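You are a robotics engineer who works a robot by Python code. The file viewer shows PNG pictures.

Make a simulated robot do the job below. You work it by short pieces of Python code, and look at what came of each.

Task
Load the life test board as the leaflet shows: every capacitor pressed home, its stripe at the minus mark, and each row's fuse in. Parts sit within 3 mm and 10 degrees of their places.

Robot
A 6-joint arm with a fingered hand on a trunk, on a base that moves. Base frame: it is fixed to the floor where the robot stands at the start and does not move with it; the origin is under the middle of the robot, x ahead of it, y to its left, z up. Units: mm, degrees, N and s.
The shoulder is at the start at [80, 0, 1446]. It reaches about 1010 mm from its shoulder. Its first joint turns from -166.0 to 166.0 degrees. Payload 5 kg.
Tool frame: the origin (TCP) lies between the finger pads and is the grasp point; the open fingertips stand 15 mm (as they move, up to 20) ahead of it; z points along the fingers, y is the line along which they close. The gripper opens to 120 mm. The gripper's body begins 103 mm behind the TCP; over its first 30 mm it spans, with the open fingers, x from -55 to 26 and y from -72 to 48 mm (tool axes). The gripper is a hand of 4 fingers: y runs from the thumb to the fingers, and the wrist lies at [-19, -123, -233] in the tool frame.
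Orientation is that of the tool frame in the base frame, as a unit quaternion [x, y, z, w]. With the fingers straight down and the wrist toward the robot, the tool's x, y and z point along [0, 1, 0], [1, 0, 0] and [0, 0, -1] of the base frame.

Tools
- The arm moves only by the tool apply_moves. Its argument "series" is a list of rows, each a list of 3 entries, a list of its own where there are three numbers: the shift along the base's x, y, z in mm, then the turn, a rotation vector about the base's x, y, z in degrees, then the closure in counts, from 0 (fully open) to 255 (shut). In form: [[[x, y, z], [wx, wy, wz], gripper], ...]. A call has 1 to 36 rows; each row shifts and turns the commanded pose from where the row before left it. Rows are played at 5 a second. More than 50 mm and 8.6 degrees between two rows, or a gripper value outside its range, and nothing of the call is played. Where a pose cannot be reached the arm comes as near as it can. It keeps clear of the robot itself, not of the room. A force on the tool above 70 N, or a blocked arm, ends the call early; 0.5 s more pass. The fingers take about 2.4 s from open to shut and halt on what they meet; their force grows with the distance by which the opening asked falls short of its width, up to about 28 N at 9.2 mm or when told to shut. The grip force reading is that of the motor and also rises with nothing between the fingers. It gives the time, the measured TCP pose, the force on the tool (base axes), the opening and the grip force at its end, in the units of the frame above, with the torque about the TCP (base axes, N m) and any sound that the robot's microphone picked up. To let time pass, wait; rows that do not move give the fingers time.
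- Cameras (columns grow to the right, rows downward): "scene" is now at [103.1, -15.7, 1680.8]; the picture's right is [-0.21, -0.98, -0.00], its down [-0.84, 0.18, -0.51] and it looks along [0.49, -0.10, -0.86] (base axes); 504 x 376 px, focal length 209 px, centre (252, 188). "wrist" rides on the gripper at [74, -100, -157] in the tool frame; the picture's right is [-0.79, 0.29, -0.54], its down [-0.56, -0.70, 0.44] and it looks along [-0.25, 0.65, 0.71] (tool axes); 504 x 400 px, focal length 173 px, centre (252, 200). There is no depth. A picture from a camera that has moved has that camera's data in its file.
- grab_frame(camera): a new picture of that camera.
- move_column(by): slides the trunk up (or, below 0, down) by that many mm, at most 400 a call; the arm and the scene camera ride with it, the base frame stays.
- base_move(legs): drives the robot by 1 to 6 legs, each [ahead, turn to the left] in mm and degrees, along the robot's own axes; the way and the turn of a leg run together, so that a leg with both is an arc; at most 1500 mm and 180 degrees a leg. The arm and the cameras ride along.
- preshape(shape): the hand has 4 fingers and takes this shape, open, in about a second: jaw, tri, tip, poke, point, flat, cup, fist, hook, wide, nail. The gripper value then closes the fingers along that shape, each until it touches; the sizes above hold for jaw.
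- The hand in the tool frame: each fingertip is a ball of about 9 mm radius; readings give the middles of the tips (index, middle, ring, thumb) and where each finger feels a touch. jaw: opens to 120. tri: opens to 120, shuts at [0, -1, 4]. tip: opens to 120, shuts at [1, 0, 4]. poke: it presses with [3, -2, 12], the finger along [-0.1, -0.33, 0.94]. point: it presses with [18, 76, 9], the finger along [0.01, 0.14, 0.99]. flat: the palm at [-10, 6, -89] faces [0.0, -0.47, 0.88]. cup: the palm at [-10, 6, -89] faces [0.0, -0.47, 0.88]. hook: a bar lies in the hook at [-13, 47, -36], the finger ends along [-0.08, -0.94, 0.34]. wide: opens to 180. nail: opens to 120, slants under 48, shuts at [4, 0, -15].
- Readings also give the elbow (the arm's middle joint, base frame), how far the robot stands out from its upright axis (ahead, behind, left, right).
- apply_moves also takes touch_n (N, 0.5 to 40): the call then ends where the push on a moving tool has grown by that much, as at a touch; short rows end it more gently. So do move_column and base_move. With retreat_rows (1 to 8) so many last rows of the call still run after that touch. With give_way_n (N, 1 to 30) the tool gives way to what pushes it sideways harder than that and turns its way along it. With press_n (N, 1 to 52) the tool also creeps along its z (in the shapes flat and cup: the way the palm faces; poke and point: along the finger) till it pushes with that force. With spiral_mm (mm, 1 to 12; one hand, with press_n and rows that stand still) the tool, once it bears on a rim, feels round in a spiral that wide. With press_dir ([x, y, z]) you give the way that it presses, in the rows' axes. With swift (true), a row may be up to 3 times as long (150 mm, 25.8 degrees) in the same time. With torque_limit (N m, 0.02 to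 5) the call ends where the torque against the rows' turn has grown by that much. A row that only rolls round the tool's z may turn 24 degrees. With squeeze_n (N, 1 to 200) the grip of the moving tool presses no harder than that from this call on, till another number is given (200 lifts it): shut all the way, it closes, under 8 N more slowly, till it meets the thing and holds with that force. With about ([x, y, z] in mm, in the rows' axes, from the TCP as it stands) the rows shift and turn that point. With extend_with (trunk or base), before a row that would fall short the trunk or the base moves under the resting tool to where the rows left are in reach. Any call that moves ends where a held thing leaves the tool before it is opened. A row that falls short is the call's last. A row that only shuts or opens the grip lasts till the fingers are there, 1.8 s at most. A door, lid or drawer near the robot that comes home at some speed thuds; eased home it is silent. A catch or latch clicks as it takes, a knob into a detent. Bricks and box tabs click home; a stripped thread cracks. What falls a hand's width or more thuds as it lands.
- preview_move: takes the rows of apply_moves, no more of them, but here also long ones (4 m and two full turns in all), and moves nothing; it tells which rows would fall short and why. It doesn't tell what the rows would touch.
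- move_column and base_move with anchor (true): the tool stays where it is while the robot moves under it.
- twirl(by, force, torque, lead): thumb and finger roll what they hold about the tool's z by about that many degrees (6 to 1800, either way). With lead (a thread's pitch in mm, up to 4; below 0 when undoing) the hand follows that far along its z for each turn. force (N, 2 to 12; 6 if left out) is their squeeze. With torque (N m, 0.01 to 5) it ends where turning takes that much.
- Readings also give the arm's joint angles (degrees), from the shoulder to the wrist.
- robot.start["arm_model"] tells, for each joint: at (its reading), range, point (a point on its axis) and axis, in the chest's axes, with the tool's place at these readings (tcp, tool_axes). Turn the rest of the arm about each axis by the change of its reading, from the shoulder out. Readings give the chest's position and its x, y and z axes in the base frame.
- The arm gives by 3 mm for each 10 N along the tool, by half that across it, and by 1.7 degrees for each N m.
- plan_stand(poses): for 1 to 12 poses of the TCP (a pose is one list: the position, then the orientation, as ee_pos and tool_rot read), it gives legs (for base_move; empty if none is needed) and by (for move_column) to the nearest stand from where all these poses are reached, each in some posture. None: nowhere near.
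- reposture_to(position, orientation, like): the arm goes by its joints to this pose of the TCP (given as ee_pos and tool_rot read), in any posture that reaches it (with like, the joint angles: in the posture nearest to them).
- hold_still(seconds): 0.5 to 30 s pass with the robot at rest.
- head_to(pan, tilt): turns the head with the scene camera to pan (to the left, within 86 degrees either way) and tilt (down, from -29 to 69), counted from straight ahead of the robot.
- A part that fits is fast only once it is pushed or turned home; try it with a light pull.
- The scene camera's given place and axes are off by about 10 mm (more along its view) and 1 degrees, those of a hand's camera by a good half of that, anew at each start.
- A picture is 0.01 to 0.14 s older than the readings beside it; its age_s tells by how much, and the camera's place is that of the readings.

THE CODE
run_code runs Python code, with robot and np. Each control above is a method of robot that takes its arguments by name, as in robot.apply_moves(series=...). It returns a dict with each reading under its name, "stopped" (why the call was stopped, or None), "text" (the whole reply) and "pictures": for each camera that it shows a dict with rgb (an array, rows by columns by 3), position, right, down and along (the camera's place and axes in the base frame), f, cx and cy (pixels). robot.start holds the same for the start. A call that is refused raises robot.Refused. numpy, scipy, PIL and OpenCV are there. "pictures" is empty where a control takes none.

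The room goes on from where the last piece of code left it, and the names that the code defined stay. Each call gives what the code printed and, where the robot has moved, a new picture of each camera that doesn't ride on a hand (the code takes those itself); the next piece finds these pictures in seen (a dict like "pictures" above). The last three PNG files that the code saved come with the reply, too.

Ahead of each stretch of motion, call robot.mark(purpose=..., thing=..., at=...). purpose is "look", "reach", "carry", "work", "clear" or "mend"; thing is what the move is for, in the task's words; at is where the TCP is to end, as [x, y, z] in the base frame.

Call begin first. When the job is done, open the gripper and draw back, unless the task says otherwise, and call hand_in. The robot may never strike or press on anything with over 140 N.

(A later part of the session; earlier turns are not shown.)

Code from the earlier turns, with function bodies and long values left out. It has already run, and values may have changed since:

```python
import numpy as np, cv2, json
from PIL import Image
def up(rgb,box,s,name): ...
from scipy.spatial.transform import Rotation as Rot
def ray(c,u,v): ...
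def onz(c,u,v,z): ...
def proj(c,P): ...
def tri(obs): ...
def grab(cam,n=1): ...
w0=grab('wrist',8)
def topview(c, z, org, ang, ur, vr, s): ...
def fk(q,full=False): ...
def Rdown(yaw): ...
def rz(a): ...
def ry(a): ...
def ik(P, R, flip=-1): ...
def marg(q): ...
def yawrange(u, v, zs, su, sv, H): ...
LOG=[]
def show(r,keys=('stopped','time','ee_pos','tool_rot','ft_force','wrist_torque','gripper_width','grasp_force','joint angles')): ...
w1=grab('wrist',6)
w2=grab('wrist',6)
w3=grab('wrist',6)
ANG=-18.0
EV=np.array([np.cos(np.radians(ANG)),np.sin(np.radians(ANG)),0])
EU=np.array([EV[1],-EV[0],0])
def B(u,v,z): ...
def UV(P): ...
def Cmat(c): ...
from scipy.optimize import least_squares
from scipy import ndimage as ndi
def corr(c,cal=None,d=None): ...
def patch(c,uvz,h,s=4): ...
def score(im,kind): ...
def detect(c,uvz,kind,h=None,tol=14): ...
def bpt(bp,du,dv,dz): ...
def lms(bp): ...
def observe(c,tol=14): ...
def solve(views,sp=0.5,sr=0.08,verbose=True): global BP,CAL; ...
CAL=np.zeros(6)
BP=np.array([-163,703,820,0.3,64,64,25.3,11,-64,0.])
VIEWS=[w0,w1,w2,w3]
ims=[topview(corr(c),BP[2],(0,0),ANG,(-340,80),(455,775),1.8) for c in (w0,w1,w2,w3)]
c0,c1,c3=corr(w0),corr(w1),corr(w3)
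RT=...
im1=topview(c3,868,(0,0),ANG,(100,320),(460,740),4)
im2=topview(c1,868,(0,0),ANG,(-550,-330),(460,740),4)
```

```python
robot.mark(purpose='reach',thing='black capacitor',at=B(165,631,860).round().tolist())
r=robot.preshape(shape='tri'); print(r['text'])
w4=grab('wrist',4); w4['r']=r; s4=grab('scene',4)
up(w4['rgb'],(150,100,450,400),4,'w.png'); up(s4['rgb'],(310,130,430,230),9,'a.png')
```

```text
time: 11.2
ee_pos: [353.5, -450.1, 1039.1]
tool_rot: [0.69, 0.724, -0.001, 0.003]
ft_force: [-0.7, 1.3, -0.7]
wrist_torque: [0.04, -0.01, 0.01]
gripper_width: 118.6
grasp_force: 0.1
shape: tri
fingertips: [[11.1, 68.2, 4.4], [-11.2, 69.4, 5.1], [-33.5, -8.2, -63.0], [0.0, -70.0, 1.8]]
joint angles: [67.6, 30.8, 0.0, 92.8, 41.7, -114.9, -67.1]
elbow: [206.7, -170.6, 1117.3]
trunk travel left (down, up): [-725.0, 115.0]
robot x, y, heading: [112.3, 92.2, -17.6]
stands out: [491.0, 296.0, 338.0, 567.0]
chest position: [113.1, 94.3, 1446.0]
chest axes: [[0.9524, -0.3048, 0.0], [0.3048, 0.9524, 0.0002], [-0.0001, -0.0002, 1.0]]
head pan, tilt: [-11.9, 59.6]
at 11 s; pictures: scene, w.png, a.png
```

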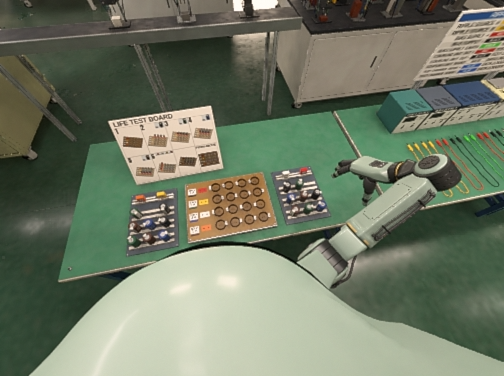

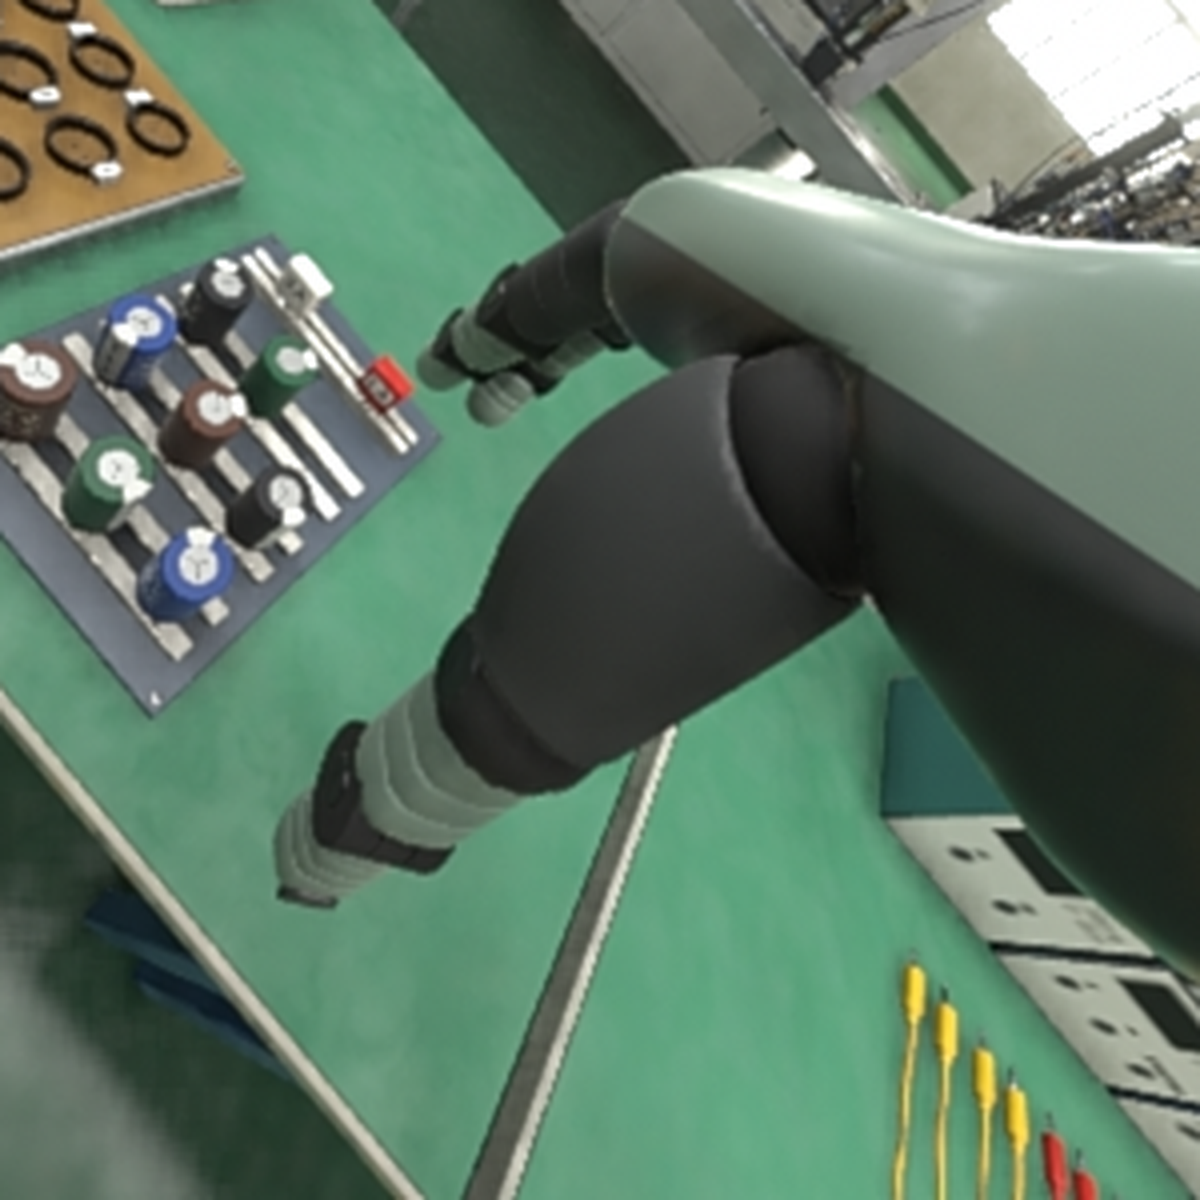

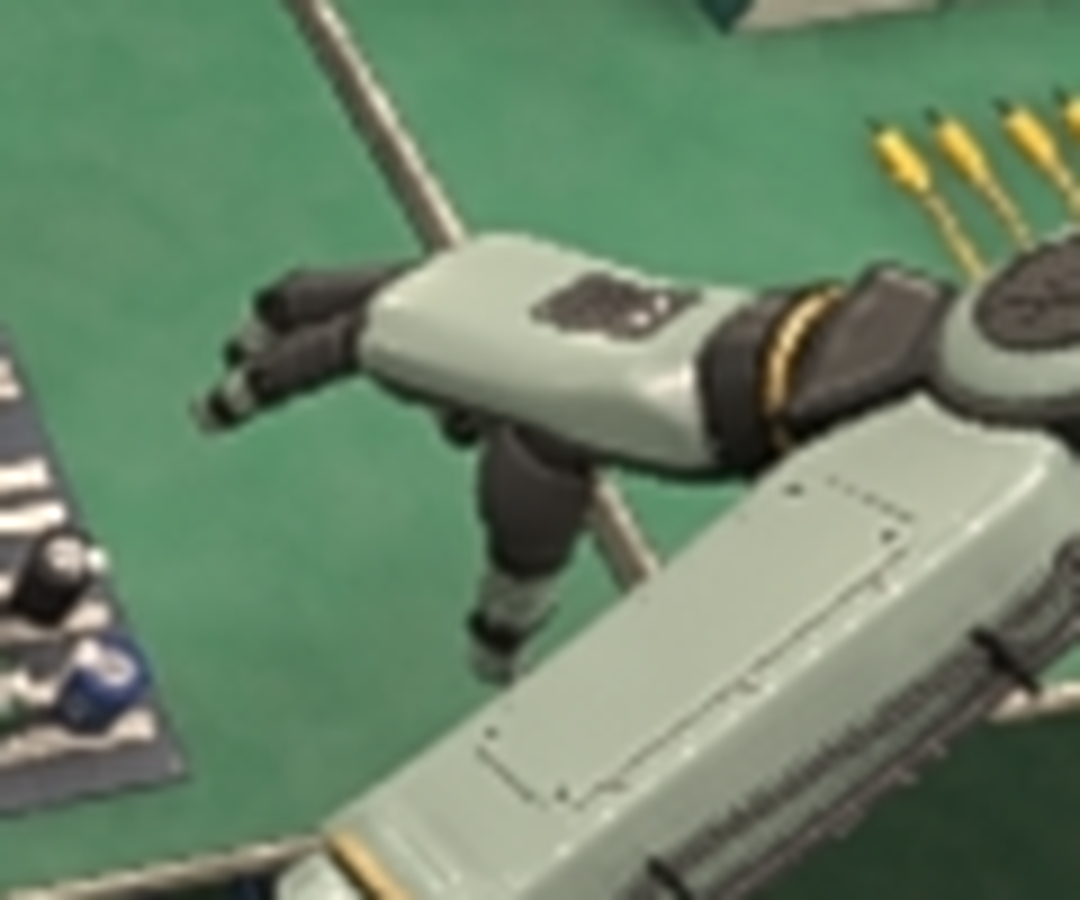

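```python
def RB(psi): return Rdown(psi+ANG)
ST=dict(r=r,g=0)
def cur():
    r=ST['r']; return np.array(r['ee_pos'],float),Rot.from_quat(r['tool_rot']).as_matrix()
def psi_of(R): y=R[:,1]; x=R[:,0]; a=np.arctan2(y[1]-x[0],y[0]+x[1]); return (np.degrees(a)-ANG+180)%360-180
def qof(uvz,psi,R=None):
    r=ST['r'];A=np.array(r['chest axes']).T;c=np.array(r['chest position'])
    return ik(A.T@(B(*uvz)-c),A.T@(RB(psi) if R is None else R))
def curve(W,rad=30):
    # W: list of [u,v,z,psi]; rounded corners
    W=[np.array(w,float) for w in W]; pts=[W[0]]
    for i in range(1,len(W)-1):
        a,b,c=W[i-1],W[i],W[i+1]
        la=max(np.linalg.norm((b-a)[:3]),1e-6);lc=max(np.linalg.norm((c-b)[:3]),1e-6)
        p=b+(a-b)*min(.5,rad/la);q=b+(c-b)*min(.5,rad/lc)
        for t in np.linspace(0,1,12): pts.append((1-t)**2*p+2*t*(1-t)*b+t*t*q)
    pts.append(W[-1]); return np.array(pts)
def sample(pts,vmax=42,wmax=8.0,ease=2):
    d=np.diff(pts,axis=0); m=np.maximum(np.linalg.norm(d[:,:3],axis=1)/vmax,np.abs(d[:,3])/wmax)+1e-9
    s=np.concatenate([[0],np.cumsum(m)]); n=1
    while True:
        k=np.arange(n); w=np.minimum(1,np.minimum(k+1,n-k)/(ease+1))
        if w.sum()>=s[-1]: break
        n+=1
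    t=np.cumsum(w)/w.sum()*s[-1]
    return np.array([np.interp(t,s,pts[:,j]) for j in range(4)]).T
def plan(W,g=None,rad=30,vmax=42,wmax=8.0,ease=2,gfrom=0.0):
    P,R=ST.get('cmd') or cur(); p0=psi_of(R)
    S=sample(curve([list(UV(P))+[p0]]+W,rad),vmax,wmax,ease); n=len(S)
    E=Rot.from_matrix(R@RB(p0).T).as_rotvec(); rows=[];Pp,Rp=P,R; g=ST['g'] if g is None else g
    mm=[]
    for i,s in enumerate(S):
        Pn=B(*s[:3]);Rn=Rot.from_rotvec(E*(1-(i+1)/n)).as_matrix()@RB(s[3])
        rows.append([(Pn-Pp).round(3).tolist(),Rot.from_matrix(Rn@Rp.T).as_rotvec(degrees=True).round(4).tolist(),int(g if (i+1)/n>gfrom else ST['g'])]);Pp,Rp=Pn,Rn
        mm.append(marg(qof(s[:3],s[3])))
    return rows,(Pp,Rp),S,min(mm)
def brief(r):
    P=np.array(r['ee_pos']);R=Rot.from_quat(r['tool_rot']).as_matrix()
    extra=[l for l in r['text'].split('\n') if l.split(':')[0] not in robot.start]
    f=np.array(r['ft_force'])
    print('t',r['time'],'uvz',UV(P).round(1),'psi',round(psi_of(R),1),'tilt',UV(R[:,2]*57.3)[:2].round(1),'F',UV(f).round(1),'w',r['gripper_width'],'gf',r['grasp_force'],'stop',r['stopped'],extra)
def run(rows,end=None,**kw):
    r=robot.apply_moves(series=rows,**kw); ST['r']=r; ST['g']=rows[-1][2]; LOG.append({k:v for k,v in r.items() if k!='pictures'})
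    ST['cmd']=end if (end is not None and not r['stopped']) else None
    brief(r); return r
def go(W,g=None,minm=0.5,**kw):
    pk={k:kw.pop(k) for k in ('rad','vmax','wmax','ease','gfrom') if k in kw}
    rows,end,S,m=plan(W,g,**pk)
    assert m>minm,('joint margin',m)
    assert len(rows)<=36,len(rows)
    return run(rows,end,**kw)
def wgrab(n=4):
    c=grab('wrist',n); c['r']=ST['r']; c['d']=np.zeros(6); return c
def cnt(w): return int(round(255*(1-w/120)))
W=[[165,631,935,-35]]
rows,end,S,m=plan(W,cnt(42)); print(S.round(),m)
print(robot.preview_move(series=rows)['text'])
```

```text
[[ 312.  483. 1034.   18.]
 [ 297.  498. 1024.   13.]
 [ 275.  520. 1009.    5.]
 [ 253.  542.  994.   -3.]
 [ 231.  564.  980.  -11.]
 [ 209.  587.  965.  -19.]
 [ 187.  609.  950.  -27.]
 [ 172.  624.  940.  -32.]
 [ 165.  631.  935.  -35.]] 1.561765706096736
every row is in reach
fingertips at the last pose, as now bent (base frame): [[600.0, -399.0, 931.0], [583.0, -413.0, 930.0], [519.0, -365.0, 998.0], [508.0, -296.0, 933.0]]
at 11 s; pictures: scene
```

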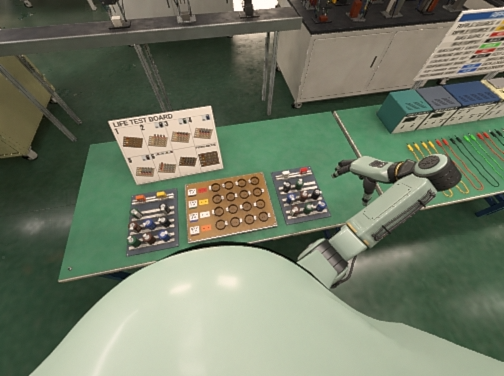

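```python
r=go([[165,631,915,-35]],cnt(42)); print(r['text'])
w5=wgrab(); up(w5['rgb'],(0,0,504,400),3,'w.png')
print(observe(w5,14)); VIEWS.append(w5); solve(VIEWS)
for c in (w4,w5):
    Rt=Rot.from_quat(c['r']['tool_rot']).as_matrix()
    print((Rt.T@(c['position']-np.array(c['r']['ee_pos']))).round(2),Rot.from_matrix(Rt.T@Cmat(c)).as_rotvec(degrees=True).round(3))
```

```text
t 13.4 uvz [164.  632.3 914.2] psi -34.9 tilt [-0.  -0.2] F [ 1.1  1.1 -0.6] w 42.3 gf 0.1 stop None ["joints allow a turn about the tool's z of: [100.0, -120.0]"]
time: 13.4
ee_pos: [550.7, -351.4, 914.2]
tool_rot: [0.948, 0.318, -0.001, -0.001]
ft_force: [0.7, -1.4, -0.6]
wrist_torque: [-0.01, -0.05, -0.01]
gripper_width: 42.3
grasp_force: 0.1
shape: tri
fingertips: [[10.5, 30.7, 4.9], [-11.8, 30.5, 5.1], [-32.5, -7.6, -65.6], [-0.7, -31.6, 3.7]]
joint angles: [33.2, 9.4, 0.0, 103.7, -1.3, -76.2, 1.9]
elbow: [254.9, -6.6, 1050.0]
joints allow a turn about the tool's z of: [100.0, -120.0]
trunk travel left (down, up): [-725.0, 115.0]
robot x, y, heading: [112.3, 92.3, -17.6]
stands out: [617.0, 296.0, 338.0, 361.0]
chest position: [113.5, 94.4, 1446.0]
chest axes: [[0.9524, -0.3048, -0.0002], [0.3048, 0.9524, 0.0], [0.0002, -0.0001, 1.0]]
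head pan, tilt: [-11.9, 59.6]
4
BP [-157.2   702.4   828.86   -0.66   61.95   61.87   24.49   10.86  -61.68    0.07] 
  sd [0.83 0.83 5.21 0.11 0.14 0.13 0.07 0.55 0.51 0.22]
CAL [ 1.89 -1.79  6.04 -0.15  0.03  0.73] 
  sd [2.82 2.32 3.71 0.09 0.1  0.1 ]
14 0.26 [ 0.19  0.08  0.16  0.   -0.07 -0.01]
20 0.08 [-0.02  0.28 -0.01  0.04 -0.    0.04]
20 0.1 [ 0.09 -0.13 -0.36 -0.06 -0.01 -0.02]
19 0.25 [-0.32 -0.22 -0.01  0.01  0.07 -0.01]
4 0.09 [ 0.05 -0.01  0.2   0.   -0.02 -0.  ]
[  73.7   -97.51 -156.79] [-34.893  48.19  140.562]
[  73.14  -98.9  -156.94] [-34.852  48.169 140.549]
at 13 s; pictures: scene, w.png
```

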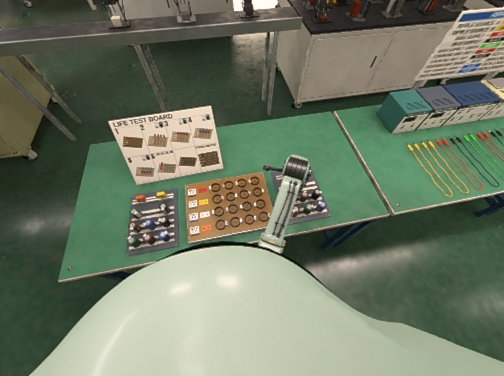

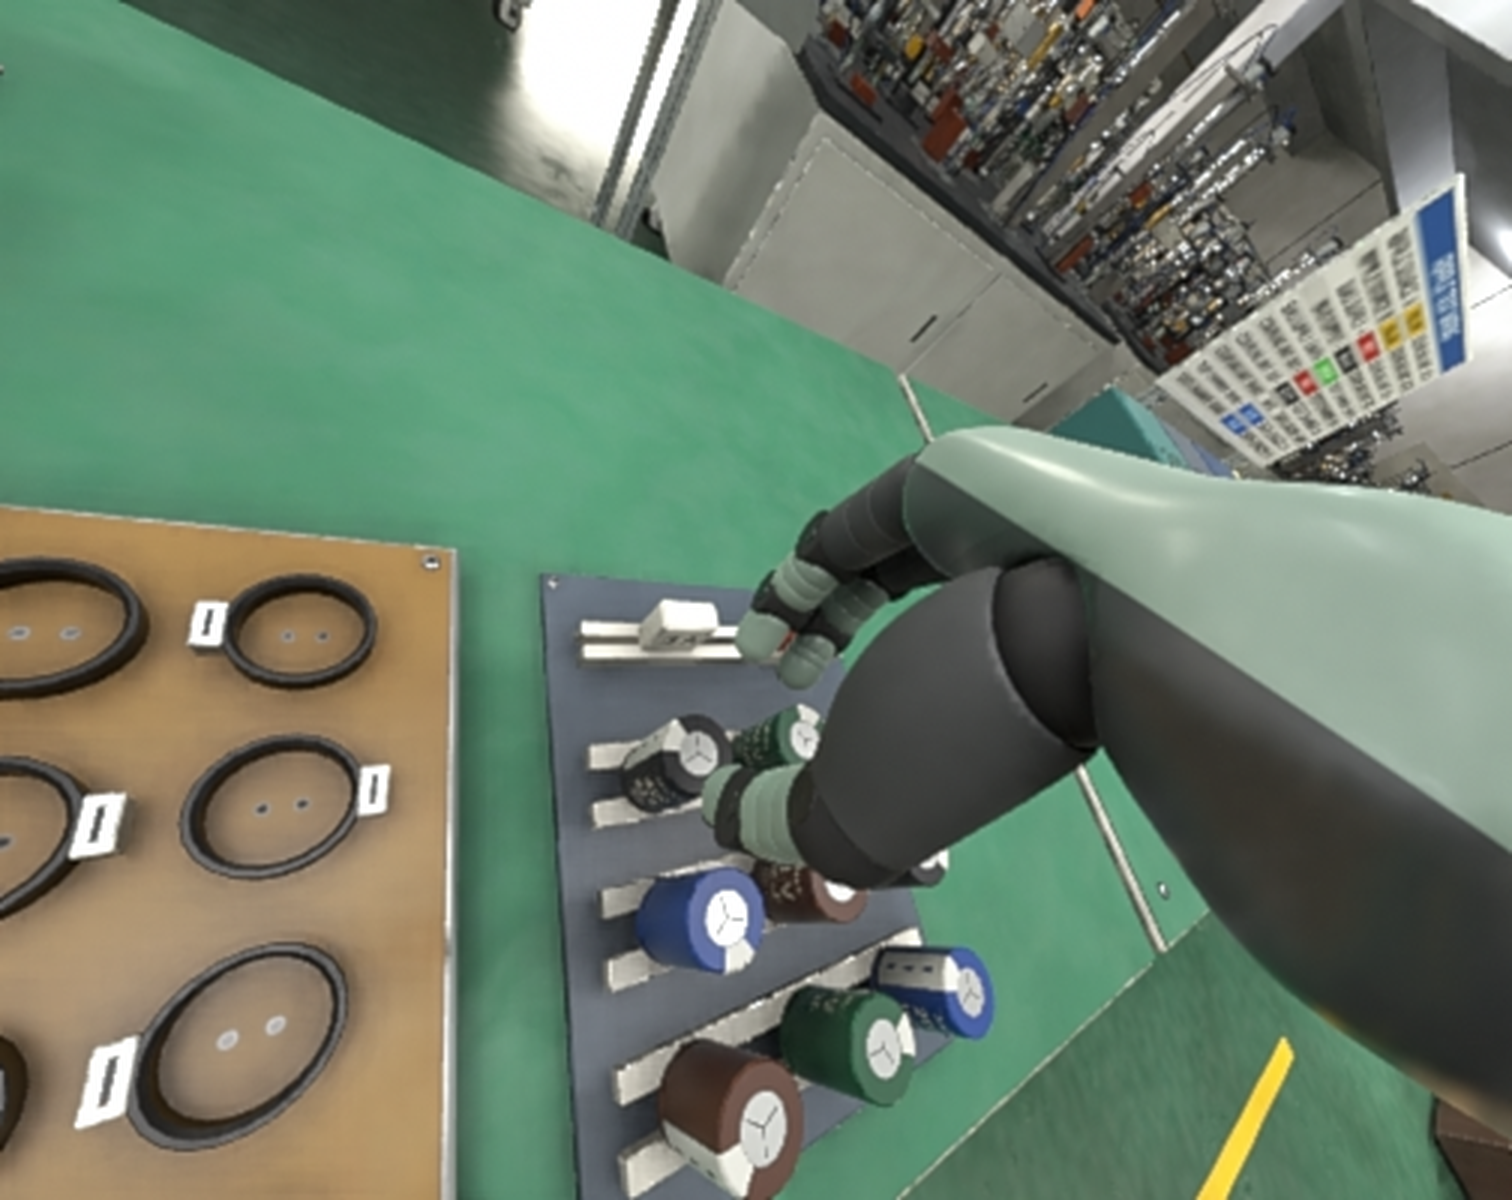

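```python
CAPS=dict(Rk3=[165,631,143],Rgr3=[226,630,60],Rbl2=[166,568,-82],Rbr2=[226,568,65],Rk2=[285,567,-25],Rbr1=[165,507,-163],Rgr1=[225,506,-2],Rbl1=[285,505,135],
 Lgr3=[-504,640,-42],Lk3=[-384,639,-97],Lbr2=[-504,577,-107],Lbl2=[-444,577,-160],Lk2=[-385,577,173],Lgr1=[-505,517,127],Lbr1=[-445,515,133],Lbl1=[-385,514,17])
ZT=870
def tile(ims,n=4):
    ims=[np.clip(i,0,255).astype(np.uint8) for i in ims]
    while len(ims)%n: ims.append(ims[0]*0)
    return np.vstack([np.hstack(ims[i:i+n]) for i in range(0,len(ims),n)])
ims=[patch(corr(w5),[CAPS[k][0],CAPS[k][1]-2,ZT],30,6)[0] for k in ('Rk3','Rbl2','Rbr1','Rgr1')]
ims+=[patch(corr(w5),bpt(BP,3*BP[4],-i*BP[5],z),30,6)[0] for z in (0,10) for i in range(4)]
for im in ims: cv2.drawMarker(im,(180,180),(255,0,0),cv2.MARKER_CROSS,20); cv2.circle(im,(180,180),105,(255,0,0))
Image.fromarray(tile(ims)).save('a.png')
up(w5['rgb'],(195,175,305,295),10,'b.png')
```

```text
at 13 s; pictures: a.png, b.png
```

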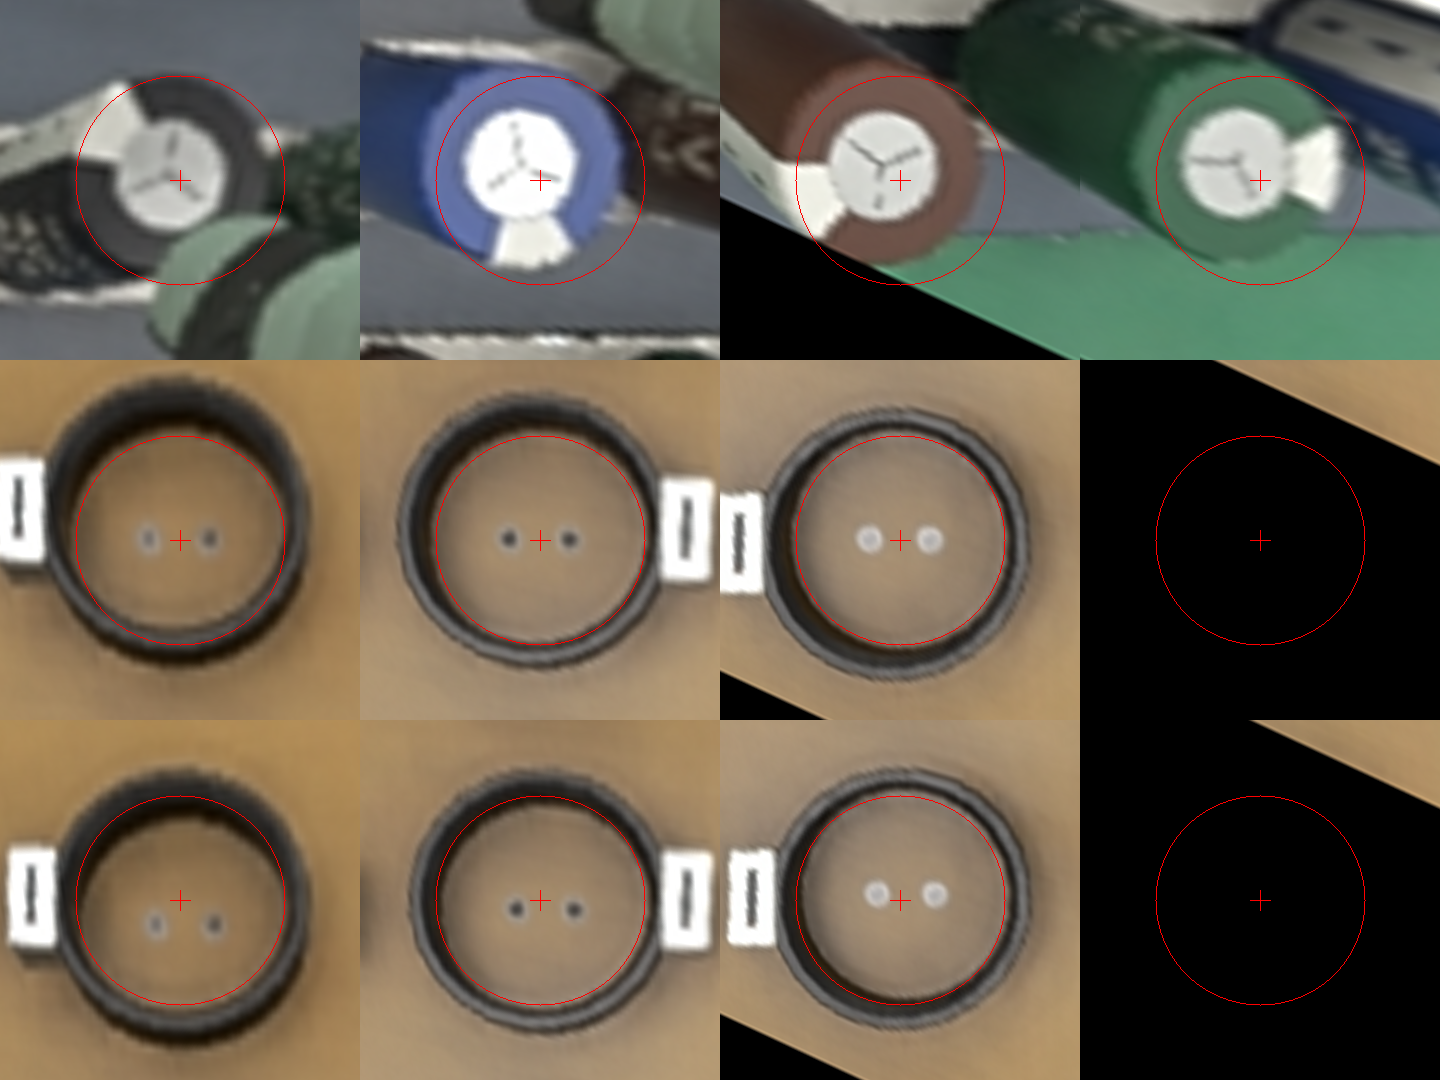

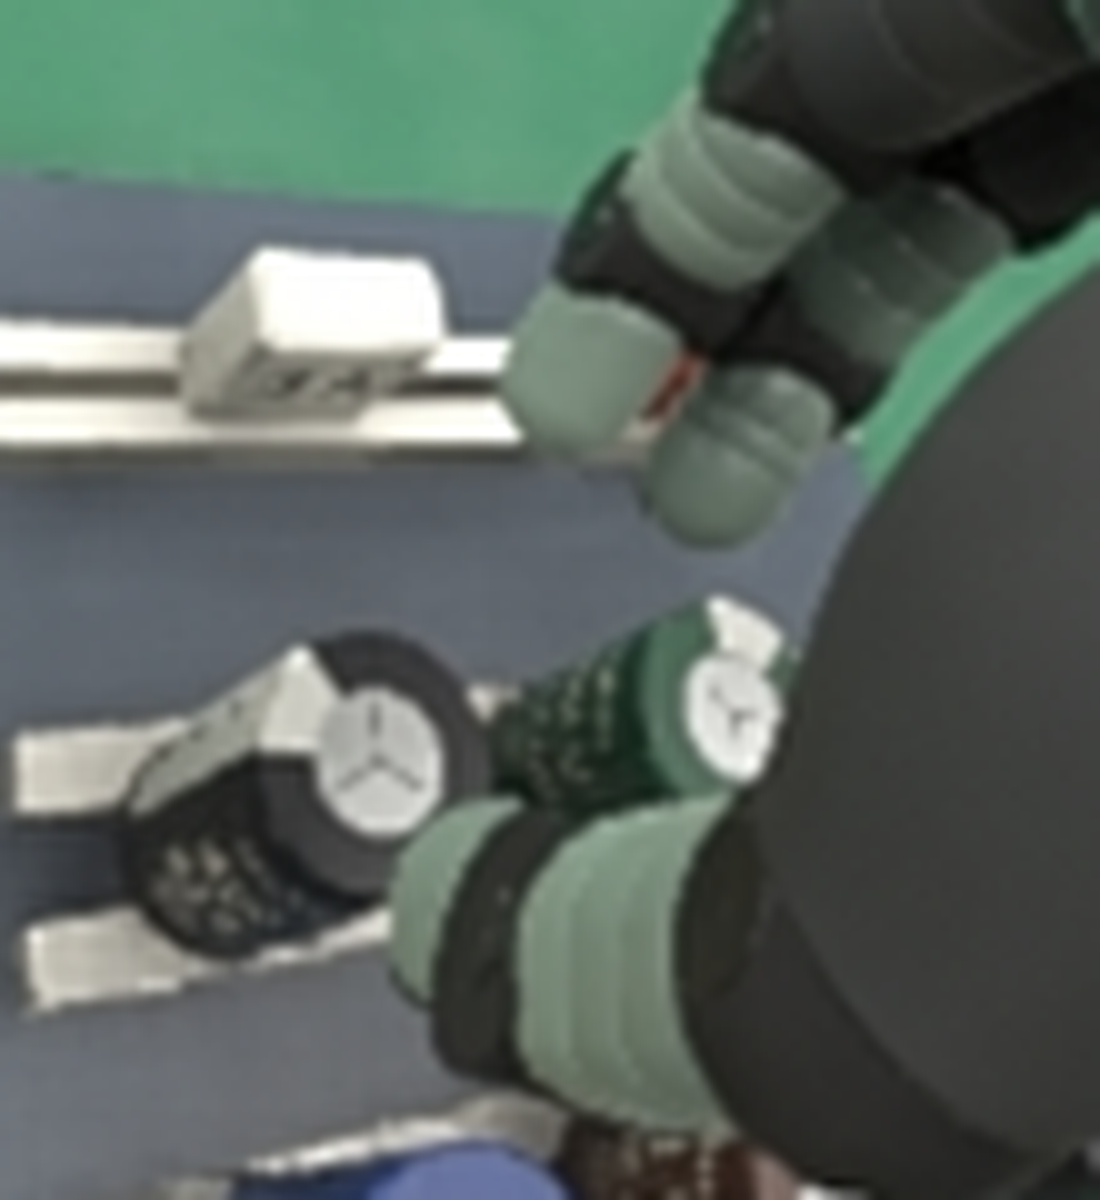

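```python
RD=9.3
def sg(x,w): return 0.5*(1+np.tanh(x/w))
def capfit(c,uva,z=None,mask=None,fitr=False,rmax=15.0,it=3):
    z=ZT if z is None else z
    x=np.array([uva[0],uva[1],uva[2],RD,22.]);
    q0=proj(c,B(x[0],x[1],z))
    if not(8<q0[0]<496 and 8<q0[1]<392) or (B(x[0],x[1],z)-c['position'])@c['along']<30: return None
    ring=proj(c,np.array([B(x[0]+24*np.cos(a),x[1]+24*np.sin(a),z) for a in np.arange(0,6.3,.3)]))
    x0,y0=np.maximum(np.floor(ring.min(0)).astype(int)-1,0);x1,y1=np.minimum(np.ceil(ring.max(0)).astype(int)+1,[504,400])
    S=3; X,Y=np.meshgrid(x0+(np.arange((x1-x0)*S)+.5)/S,y0+(np.arange((y1-y0)*S)+.5)/S)
    D=c['along']+((X-c['cx'])/c['f'])[...,None]*c['right']+((Y-c['cy'])/c['f'])[...,None]*c['down']
    P=c['position']+D*((z-c['position'][2])/D[...,2])[...,None]; U=P@EU;V=P@EV
    pw=np.hypot(np.gradient(U,axis=1),np.gradient(V,axis=1)).mean()*0.7
    img=c['rgb'][y0:y1,x0:x1].astype(float)
    def dn(a): return ndi.gaussian_filter(a,0.55*S)[1::S,1::S]
    def model(x):
        du,dv=U-x[0],V-x[1];r=np.hypot(du,dv);a=(np.degrees(np.arctan2(dv,du))-x[2]+180)%360-180
        disc=sg(x[3]-r,pw); wed=(1-disc)*sg(np.radians(x[4]-np.abs(a))*r,pw)
        return np.stack([dn(disc),dn(wed),dn(1-disc-wed)],-1),r[1::S,1::S]
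    for k in range(it):
        _,r=model(x); m=r<rmax
        if mask is not None: m&=~mask[y0:y1,x0:x1]
        if m.sum()<15: return None
        I=img[m]
        def res(p):
            xx=x.copy(); xx[:len(p)]=p
            A=model(xx)[0][m]; co=np.linalg.lstsq(A,I,rcond=None)[0]
            return (A@co-I).mean(1)
        s=least_squares(res,x[:5 if fitr else 3],x_scale=[1,1,5,1,5][:5 if fitr else 3],loss='soft_l1',f_scale=10,diff_step=None)
        x[:len(s.x)]=s.x
    return dict(u=x[0],v=x[1],a=(x[2]+180)%360-180,r=x[3],ha=x[4],rms=np.sqrt((s.fun**2).mean()),n=int(m.sum()),px=proj(c,B(x[0],x[1],z)))
def pf(f): return None if f is None else {k:(np.round(v,1).tolist() if k!='n' else v) for k,v in f.items()}
for k in ('Rk3','Rbl2','Rbr1','Rgr1','Rbl1'):
    ob=[]
    for c in (w0,w3,w5):
        cc=corr(c); f=capfit(cc,[CAPS[k][0]-2,CAPS[k][1]-1,CAPS[k][2]],fitr=True,rmax=14.5); print(k,pf(f)); ob.append((cc,*f['px']))
    P,e=tri(ob); print('   ',UV(P).round(1),e)
CM=np.array([73.7,-99.5,-156.9]); CR=Rot.from_rotvec([-34.87,48.17,140.53],degrees=True).as_matrix()
def tool_from_cam(c):
    M=Cmat(c);R=M@CR.T; return np.array(c['position'])-R@CM,R
def tipsimg(c,name,box=(195,175,305,295),s=10):
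    P,R=tool_from_cam(c); cc=corr(c,d=np.zeros(6)); im=np.array(Image.fromarray(c['rgb']).crop(box).resize(((box[2]-box[0])*s,(box[3]-box[1])*s),Image.LANCZOS))
    for t in c['r']['fingertips']:
        X=P+R@np.array(t); q=(proj(cc,X)-box[:2])*s; rr=9*c['f']/((X-cc['position'])@cc['along'])*s
        cv2.circle(im,tuple(int(a) for a in q),int(rr),(255,0,0),1)
    Image.fromarray(im).save(name)
tipsimg(w5,'a.png'); tipsimg(w4,'b.png',(200,170,330,340),7)
```

```text
Rk3 {'u': 166.1, 'v': 628.2, 'a': 144.1, 'r': 9.7, 'ha': 27.7, 'rms': 9.5, 'n': 61, 'px': [193.6, 116.7]}
Rk3 {'u': 165.1, 'v': 628.4, 'a': 140.3, 'r': 9.6, 'ha': 27.6, 'rms': 9.0, 'n': 89, 'px': [206.8, 171.0]}
Rk3 {'u': 163.6, 'v': 629.5, 'a': 141.2, 'r': 9.2, 'ha': 25.1, 'rms': 22.0, 'n': 373, 'px': [233.2, 251.3]}
    [164.6 629.9 868.3] [array([-0.1, -0. ]), array([0.1, 0. ]), array([ 0. , -0.1])]
Rbl2 {'u': 165.2, 'v': 567.1, 'a': -85.1, 'r': 9.5, 'ha': 27.5, 'rms': 9.3, 'n': 80, 'px': [175.1, 120.5]}
Rbl2 {'u': 164.4, 'v': 567.4, 'a': -83.0, 'r': 9.3, 'ha': 27.6, 'rms': 11.0, 'n': 125, 'px': [186.1, 180.6]}
Rbl2 {'u': 162.7, 'v': 568.5, 'a': -81.9, 'r': 9.1, 'ha': 24.8, 'rms': 11.2, 'n': 527, 'px': [242.4, 305.8]}
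    [163.8 568.4 868.3] [array([-0.1, -0. ]), array([-0.,  0.]), array([ 0.1, -0.2])]
Rbr1 {'u': 164.5, 'v': 505.3, 'a': -158.9, 'r': 9.5, 'ha': 28.0, 'rms': 8.2, 'n': 108, 'px': [152.3, 125.2]}
Rbr1 {'u': 163.8, 'v': 505.6, 'a': -158.5, 'r': 9.4, 'ha': 26.1, 'rms': 10.7, 'n': 182, 'px': [159.6, 192.9]}
Rbr1 {'u': 162.1, 'v': 507.4, 'a': -155.9, 'r': 9.0, 'ha': 25.2, 'rms': 11.4, 'n': 785, 'px': [254.6, 375.9]}
    [163.1 506.5 868.2] [array([-0.,  0.]), array([ 0.1, -0. ]), array([0., 0.])]
Rgr1 {'u': 224.1, 'v': 504.5, 'a': -1.3, 'r': 9.3, 'ha': 28.4, 'rms': 8.4, 'n': 106, 'px': [170.2, 145.3]}
Rgr1 {'u': 223.2, 'v': 504.9, 'a': -1.7, 'r': 9.3, 'ha': 26.5, 'rms': 8.0, 'n': 181, 'px': [179.6, 217.0]}
Rgr1 {'u': 221.2, 'v': 506.8, 'a': -3.7, 'r': 9.0, 'ha': 24.3, 'rms': 10.5, 'n': 457, 'px': [294.7, 349.4]}
    [222.9 505.8 868. ] [array([-0.,  0.]), array([ 0.1, -0. ]), array([-0. ,  0.1])]
Rbl1 {'u': 283.9, 'v': 503.7, 'a': 135.6, 'r': 9.5, 'ha': 25.7, 'rms': 8.6, 'n': 105, 'px': [188.1, 165.2]}
Rbl1 {'u': 283.0, 'v': 504.0, 'a': 135.0, 'r': 9.3, 'ha': 25.9, 'rms': 11.4, 'n': 179, 'px': [199.6, 241.3]}
Rbl1 {'u': 280.4, 'v': 506.1, 'a': 134.4, 'r': 9.0, 'ha': 26.6, 'rms': 9.1, 'n': 290, 'px': [323.5, 330.6]}
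    [283.  505.1 867.8] [array([-0.1,  0. ]), array([ 0.1, -0.1]), array([ 0., -0.])]
at 13 s; pictures: a.png, b.png
```

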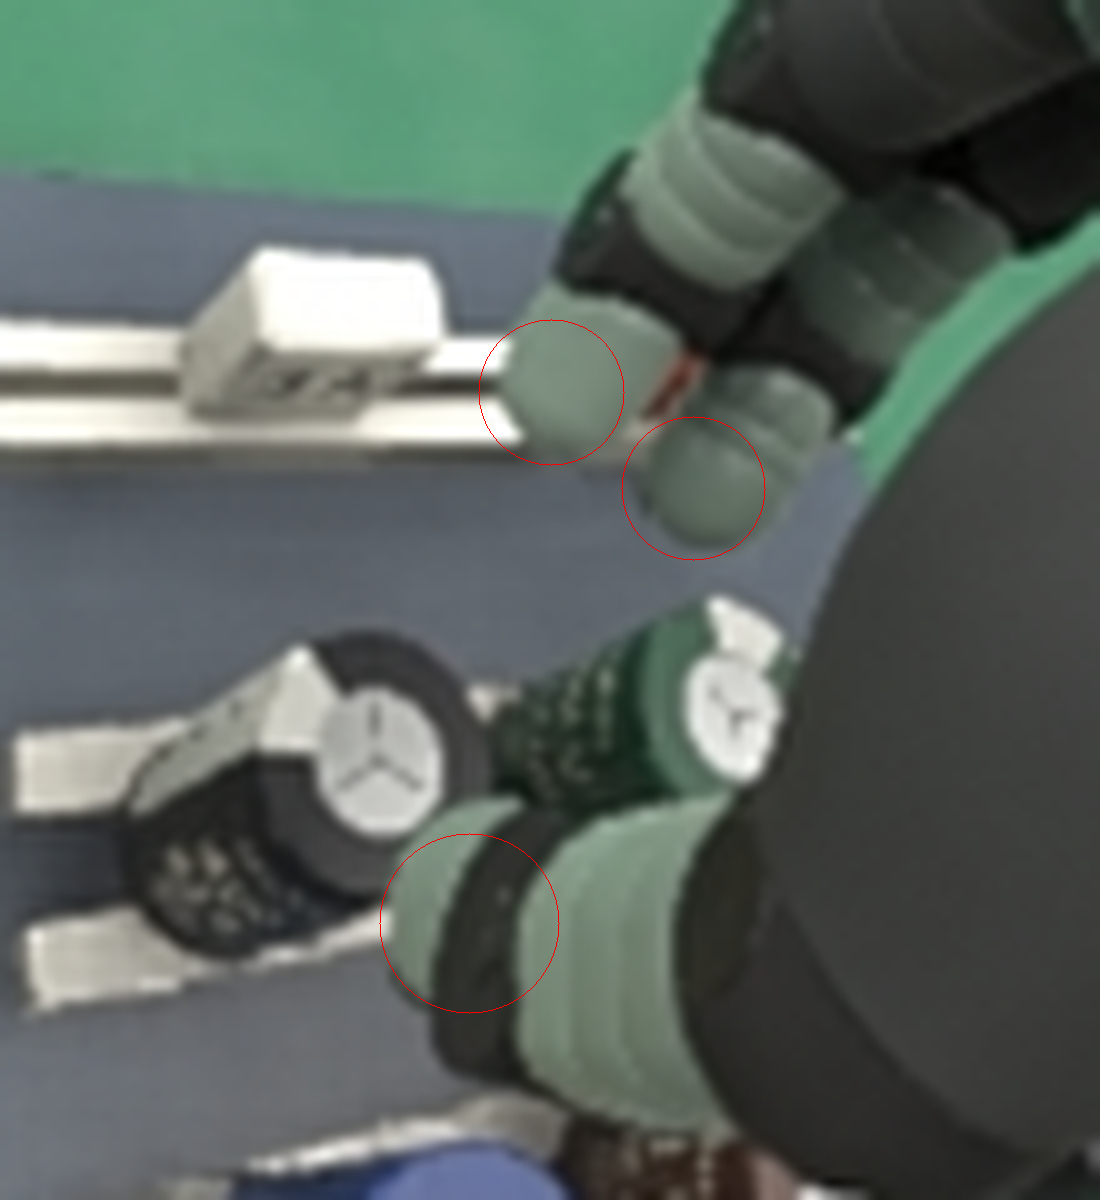

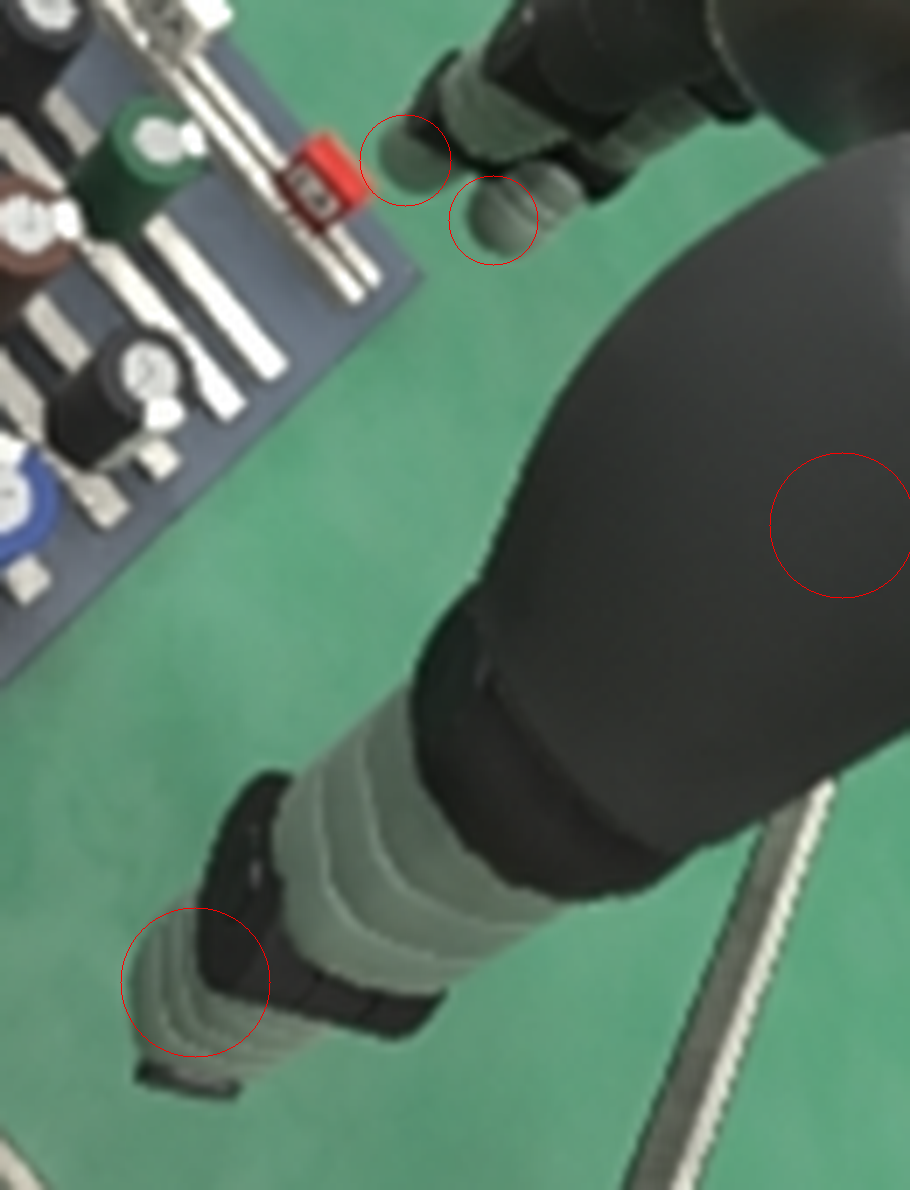

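```python
TIPOBS=[(w5['r']['fingertips'][i],np.array(p)/10+[195,175]) for i,p in ((0,(567,385)),(1,(709,479)),(3,(485,905)))]+[(w4['r']['fingertips'][i],np.array(p)/7+[200,170]) for i,p in ((0,(421,152)),(1,(508,214)),(3,(205,985)))]
CT=dict(rgb=None,position=CM,right=CR[:,0],down=CR[:,1],along=CR[:,2],f=173.,cx=252.,cy=200.)
ZT=868.1; RD=9.2
def capobs(c,names,maxrms=14):
    cc=corr(c); c.setdefault('cobs',{})
    for k in names:
        f=capfit(cc,CAPS[k])
        if f and f['rms']<maxrms and np.hypot(f['u']-CAPS[k][0],f['v']-CAPS[k][1])<5: c['cobs'][k]=f['px']; c.setdefault('cang',{})[k]=(f['a'],f['n'])
for k in CAPS:
    if k[0]=='R': CAPS[k][0]-=1.5;CAPS[k][1]-=0.5
for c in (w0,w3): capobs(c,[k for k in CAPS if k[0]=='R'])
capobs(w5,['Rk3','Rbl2','Rbr1','Rgr1','Rbl1'],25)
def solve(views,sp=0.4,sr=0.06,verbose=1):
    global BP,CAL,ZT
    n=len(views); names=sorted({k for c in views for k in c.get('cobs',{})}); o=17+2*len(names)
    tp=np.array([t[0] for t in TIPOBS]);tq=np.array([t[1] for t in TIPOBS])
    def res(x,split=False):
        bp=x[:10];cal=x[10:16];L={k:B(*v[0]) for k,v in lms(bp).items()};out=[]
        for j,k in enumerate(names): L[k]=B(x[17+2*j],x[18+2*j],x[16])
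        for i,c in enumerate(views):
            cc=corr(c,cal,x[o+6*i:o+6+6*i]); ob={**c.get('obs',{}),**c.get('cobs',{})}; ks=list(ob)
            out.append(((proj(cc,np.array([L[k] for k in ks]))-np.array([ob[k] for k in ks]))/0.25).ravel() if ks else np.zeros(0))
        if split: return out
        out.append(((proj(corr(CT,cal,np.zeros(6)),tp)-tq)/1.5).ravel())
        out.append(cal/np.array([4,4,6,.6,.6,.6])); out.append((x[o:].reshape(-1,6)/np.array([sp]*3+[sr]*3)).ravel())
        return np.concatenate(out)
    x0=np.concatenate([BP,CAL,[ZT]]+[CAPS[k][:2] for k in names]+[c.get('d',np.zeros(6)) for c in views])
    s=least_squares(res,x0,loss='soft_l1',f_scale=2)
    BP=s.x[:10];CAL=s.x[10:16];ZT=s.x[16]
    for j,k in enumerate(names): CAPS[k][:2]=s.x[17+2*j:19+2*j].tolist()
    for i,c in enumerate(views): c['d']=s.x[o+6*i:o+6+6*i]
    sd=np.sqrt(np.diag(np.linalg.inv(s.jac.T@s.jac)))
    if verbose:
        print('BP',BP.round(2),'sd',sd[:4].round(2),'ZT',ZT.round(1));print('CAL',CAL.round(2),'sd',sd[10:16].round(2))
        for c,e in list(zip(views,res(s.x,True)))[(0 if verbose>1 else -3):]: print(len(e)//2,(0.25*np.sqrt((e**2).mean())).round(2) if len(e) else '',c['d'].round(2))
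solve(VIEWS,verbose=2); print({k:np.round(v,1).tolist() for k,v in CAPS.items() if k[0]=='R'})
def tcam(c):
    P,R=tool_from_cam(c); d=c.get('d',np.zeros(6)); Rd=Rot.from_rotvec(d[3:],degrees=True).as_matrix()
    return np.array(c['position'])+d[:3]+Rd@(P-c['position']),Rd@R
P,R=tcam(w5); print(UV(P).round(1),psi_of(R),UV(R[:,2]*57.3).round(2),'ee',UV(w5['r']['ee_pos']).round(1))
```

```text
BP [-157.23  702.37  825.35   -0.66   61.96   61.89   24.5    10.95  -61.75    0.08] sd [0.64 0.67 1.53 0.09] ZT 864.7
CAL [-0.   -0.32  8.38 -0.15  0.04  0.73] sd [0.71 0.65 1.05 0.08 0.09 0.07]
22 0.21 [ 0.16  0.06  0.15  0.01 -0.06 -0.01]
20 0.08 [-0.03  0.31 -0.    0.04  0.    0.03]
20 0.1 [ 0.08 -0.16 -0.32 -0.05 -0.01 -0.02]
24 0.23 [-0.29 -0.18 -0.06  0.01  0.07 -0.  ]
9 0.07 [ 0.05 -0.01  0.21 -0.01 -0.   -0.01]
{'Rk3': [164.8, 629.8, 143.0], 'Rgr3': [224.5, 629.3, 60.0], 'Rbl2': [163.8, 568.3, -82.0], 'Rbr2': [223.5, 567.4, 65.0], 'Rk2': [283.5, 567.1, -25.0], 'Rbr1': [163.2, 506.5, -163.0], 'Rgr1': [222.9, 505.8, -2.0], 'Rbl1': [283.0, 504.9, 135.0]}
[164.8 632.6 914.4] -34.929175396136344 [ -0.04  -0.15 -57.3 ] ee [164.  632.3 914.2]
at 13 s; pictures: none, as the robot has not moved
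```

```python
def offs(c):
    P,R=tcam(c); Pc,Rc=ST.get('cmd') or cur(); return UV(P-Pc),psi_of(R)-psi_of(Rc)
GC=np.array([-0.6,0.5,0])
o,dp=offs(w5); psi=-35
T=np.array([*CAPS['Rk3'][:2],ZT-8])-UV(RB(psi)@GC)-o; print(o,T)
robot.mark(purpose='reach',thing='black capacitor',at=B(*T).round().tolist())
r=go([[T[0],T[1],T[2]+35,psi],[*T,psi]],vmax=15,touch_n=5)
w6=wgrab(); tipsimg(w6,'a.png'); P,R=tcam(w6); print(UV(P).round(1),psi_of(R)); print(pf(capfit(corr(w6),[*CAPS['Rk3'][:2],141],fitr=True)))
```

```text
[-0.19239196  1.56046493 -0.56035722] [164.17327422 628.12759369 857.27141302]
t 16.1 uvz [163.7 630.  856.1] psi -34.7 tilt [0. 0.] F [-0.4  0.4  0.3] w 42.3 gf 0.0 stop None ["joints allow a turn about the tool's z of: [150.0, -140.0]"]
[164.3 628.8 856. ] -34.819421730575925
{'u': 163.8, 'v': 628.8, 'a': 140.8, 'r': 9.2, 'ha': 27.1, 'rms': 8.3, 'n': 512, 'px': [258.1, 235.6]}
at 16 s; pictures: scene, a.png
```

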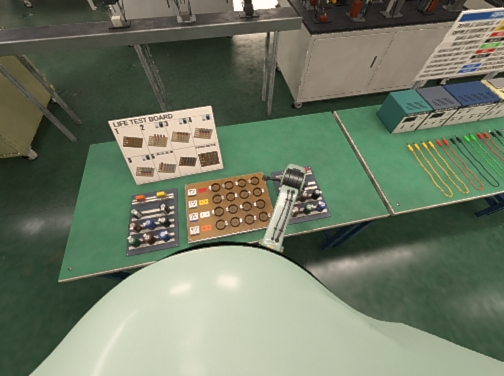

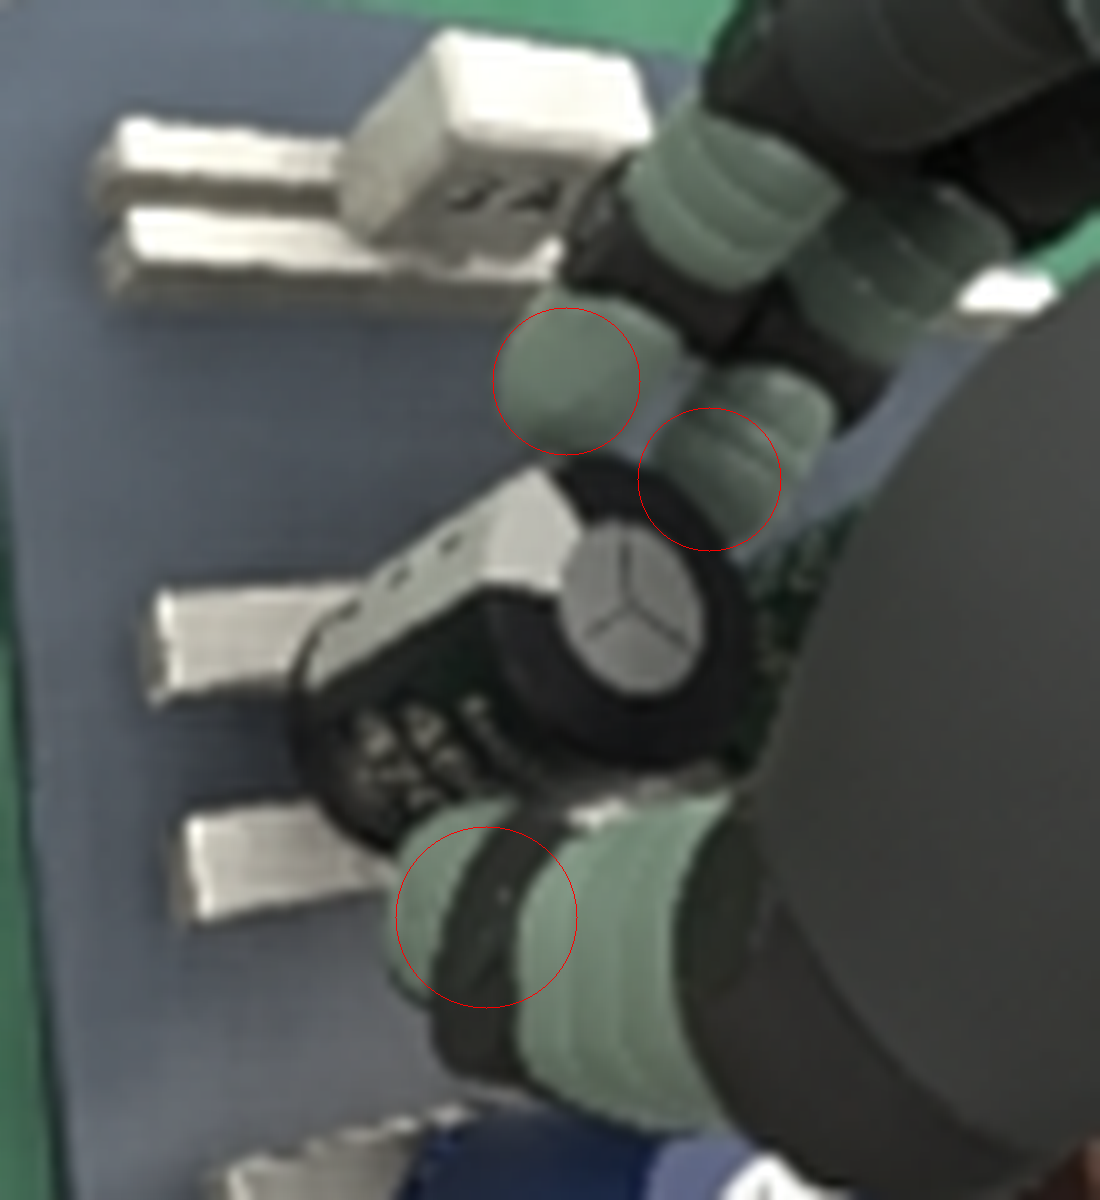

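```python
print(observe(w6,6)); capobs(w6,['Rk3','Rbl2']); print(w6['cobs'].keys())
Z3=[0,0,0]
r=run([[Z3,Z3,255]],ST['cmd'],squeeze_n=24); print(r['text'])
w7=wgrab(); tipsimg(w7,'a.png'); P,R=tcam(w7); print(UV(P).round(1),psi_of(R)); print(pf(capfit(corr(w7),[*CAPS['Rk3'][:2],141],fitr=True)))
up(w7['rgb'],(0,0,504,400),3,'w.png')
```

```text
2
dict_keys([])
t 17.6 uvz [163.8 630.1 856.5] psi -34.7 tilt [0.1 0.1] F [ 0.4  0.  -0.4] w 27.8 gf 16.8 stop None ['mean force: [-0.08, -0.07, 0.14]', 'touch: [[7.5, 18.4, 4.0], [-6.8, 16.6, 3.4], -, [2.5, -16.2, 3.0]]', "joints allow a turn about the tool's z of: [150.0, -140.0]"]
time: 17.6
ee_pos: [548.6, -350.5, 856.5]
tool_rot: [0.948, 0.32, 0.0, 0.001]
ft_force: [-0.1, -0.4, -0.4]
mean force: [-0.08, -0.07, 0.14]
wrist_torque: [-0.02, 0.0, -0.03]
gripper_width: 27.8
grasp_force: 16.8
shape: tri
fingertips: [[11.7, 22.8, 5.4], [-10.7, 21.3, 3.7], [-32.4, -7.8, -70.9], [0.8, -22.8, 3.6]]
touch: [[7.5, 18.4, 4.0], [-6.8, 16.6, 3.4], -, [2.5, -16.2, 3.0]]
joint angles: [33.4, 7.4, 0.0, 96.3, -1.1, -66.7, 1.7]
elbow: [245.7, 0.1, 1048.9]
joints allow a turn about the tool's z of: [150.0, -140.0]
trunk travel left (down, up): [-725.0, 115.0]
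robot x, y, heading: [112.3, 92.2, -17.6]
stands out: [611.0, 296.0, 338.0, 362.0]
chest position: [113.3, 94.4, 1446.0]
chest axes: [[0.9524, -0.3048, 0.0], [0.3048, 0.9524, 0.0001], [0.0, -0.0001, 1.0]]
head pan, tilt: [-11.9, 59.6]
[164.4 628.8 856.4] -34.8303653088405
{'u': 164.5, 'v': 630.8, 'a': 139.8, 'r': 9.1, 'ha': 26.7, 'rms': 8.1, 'n': 499, 'px': [257.9, 233.8]}
at 18 s; pictures: scene, a.png, w.png
```

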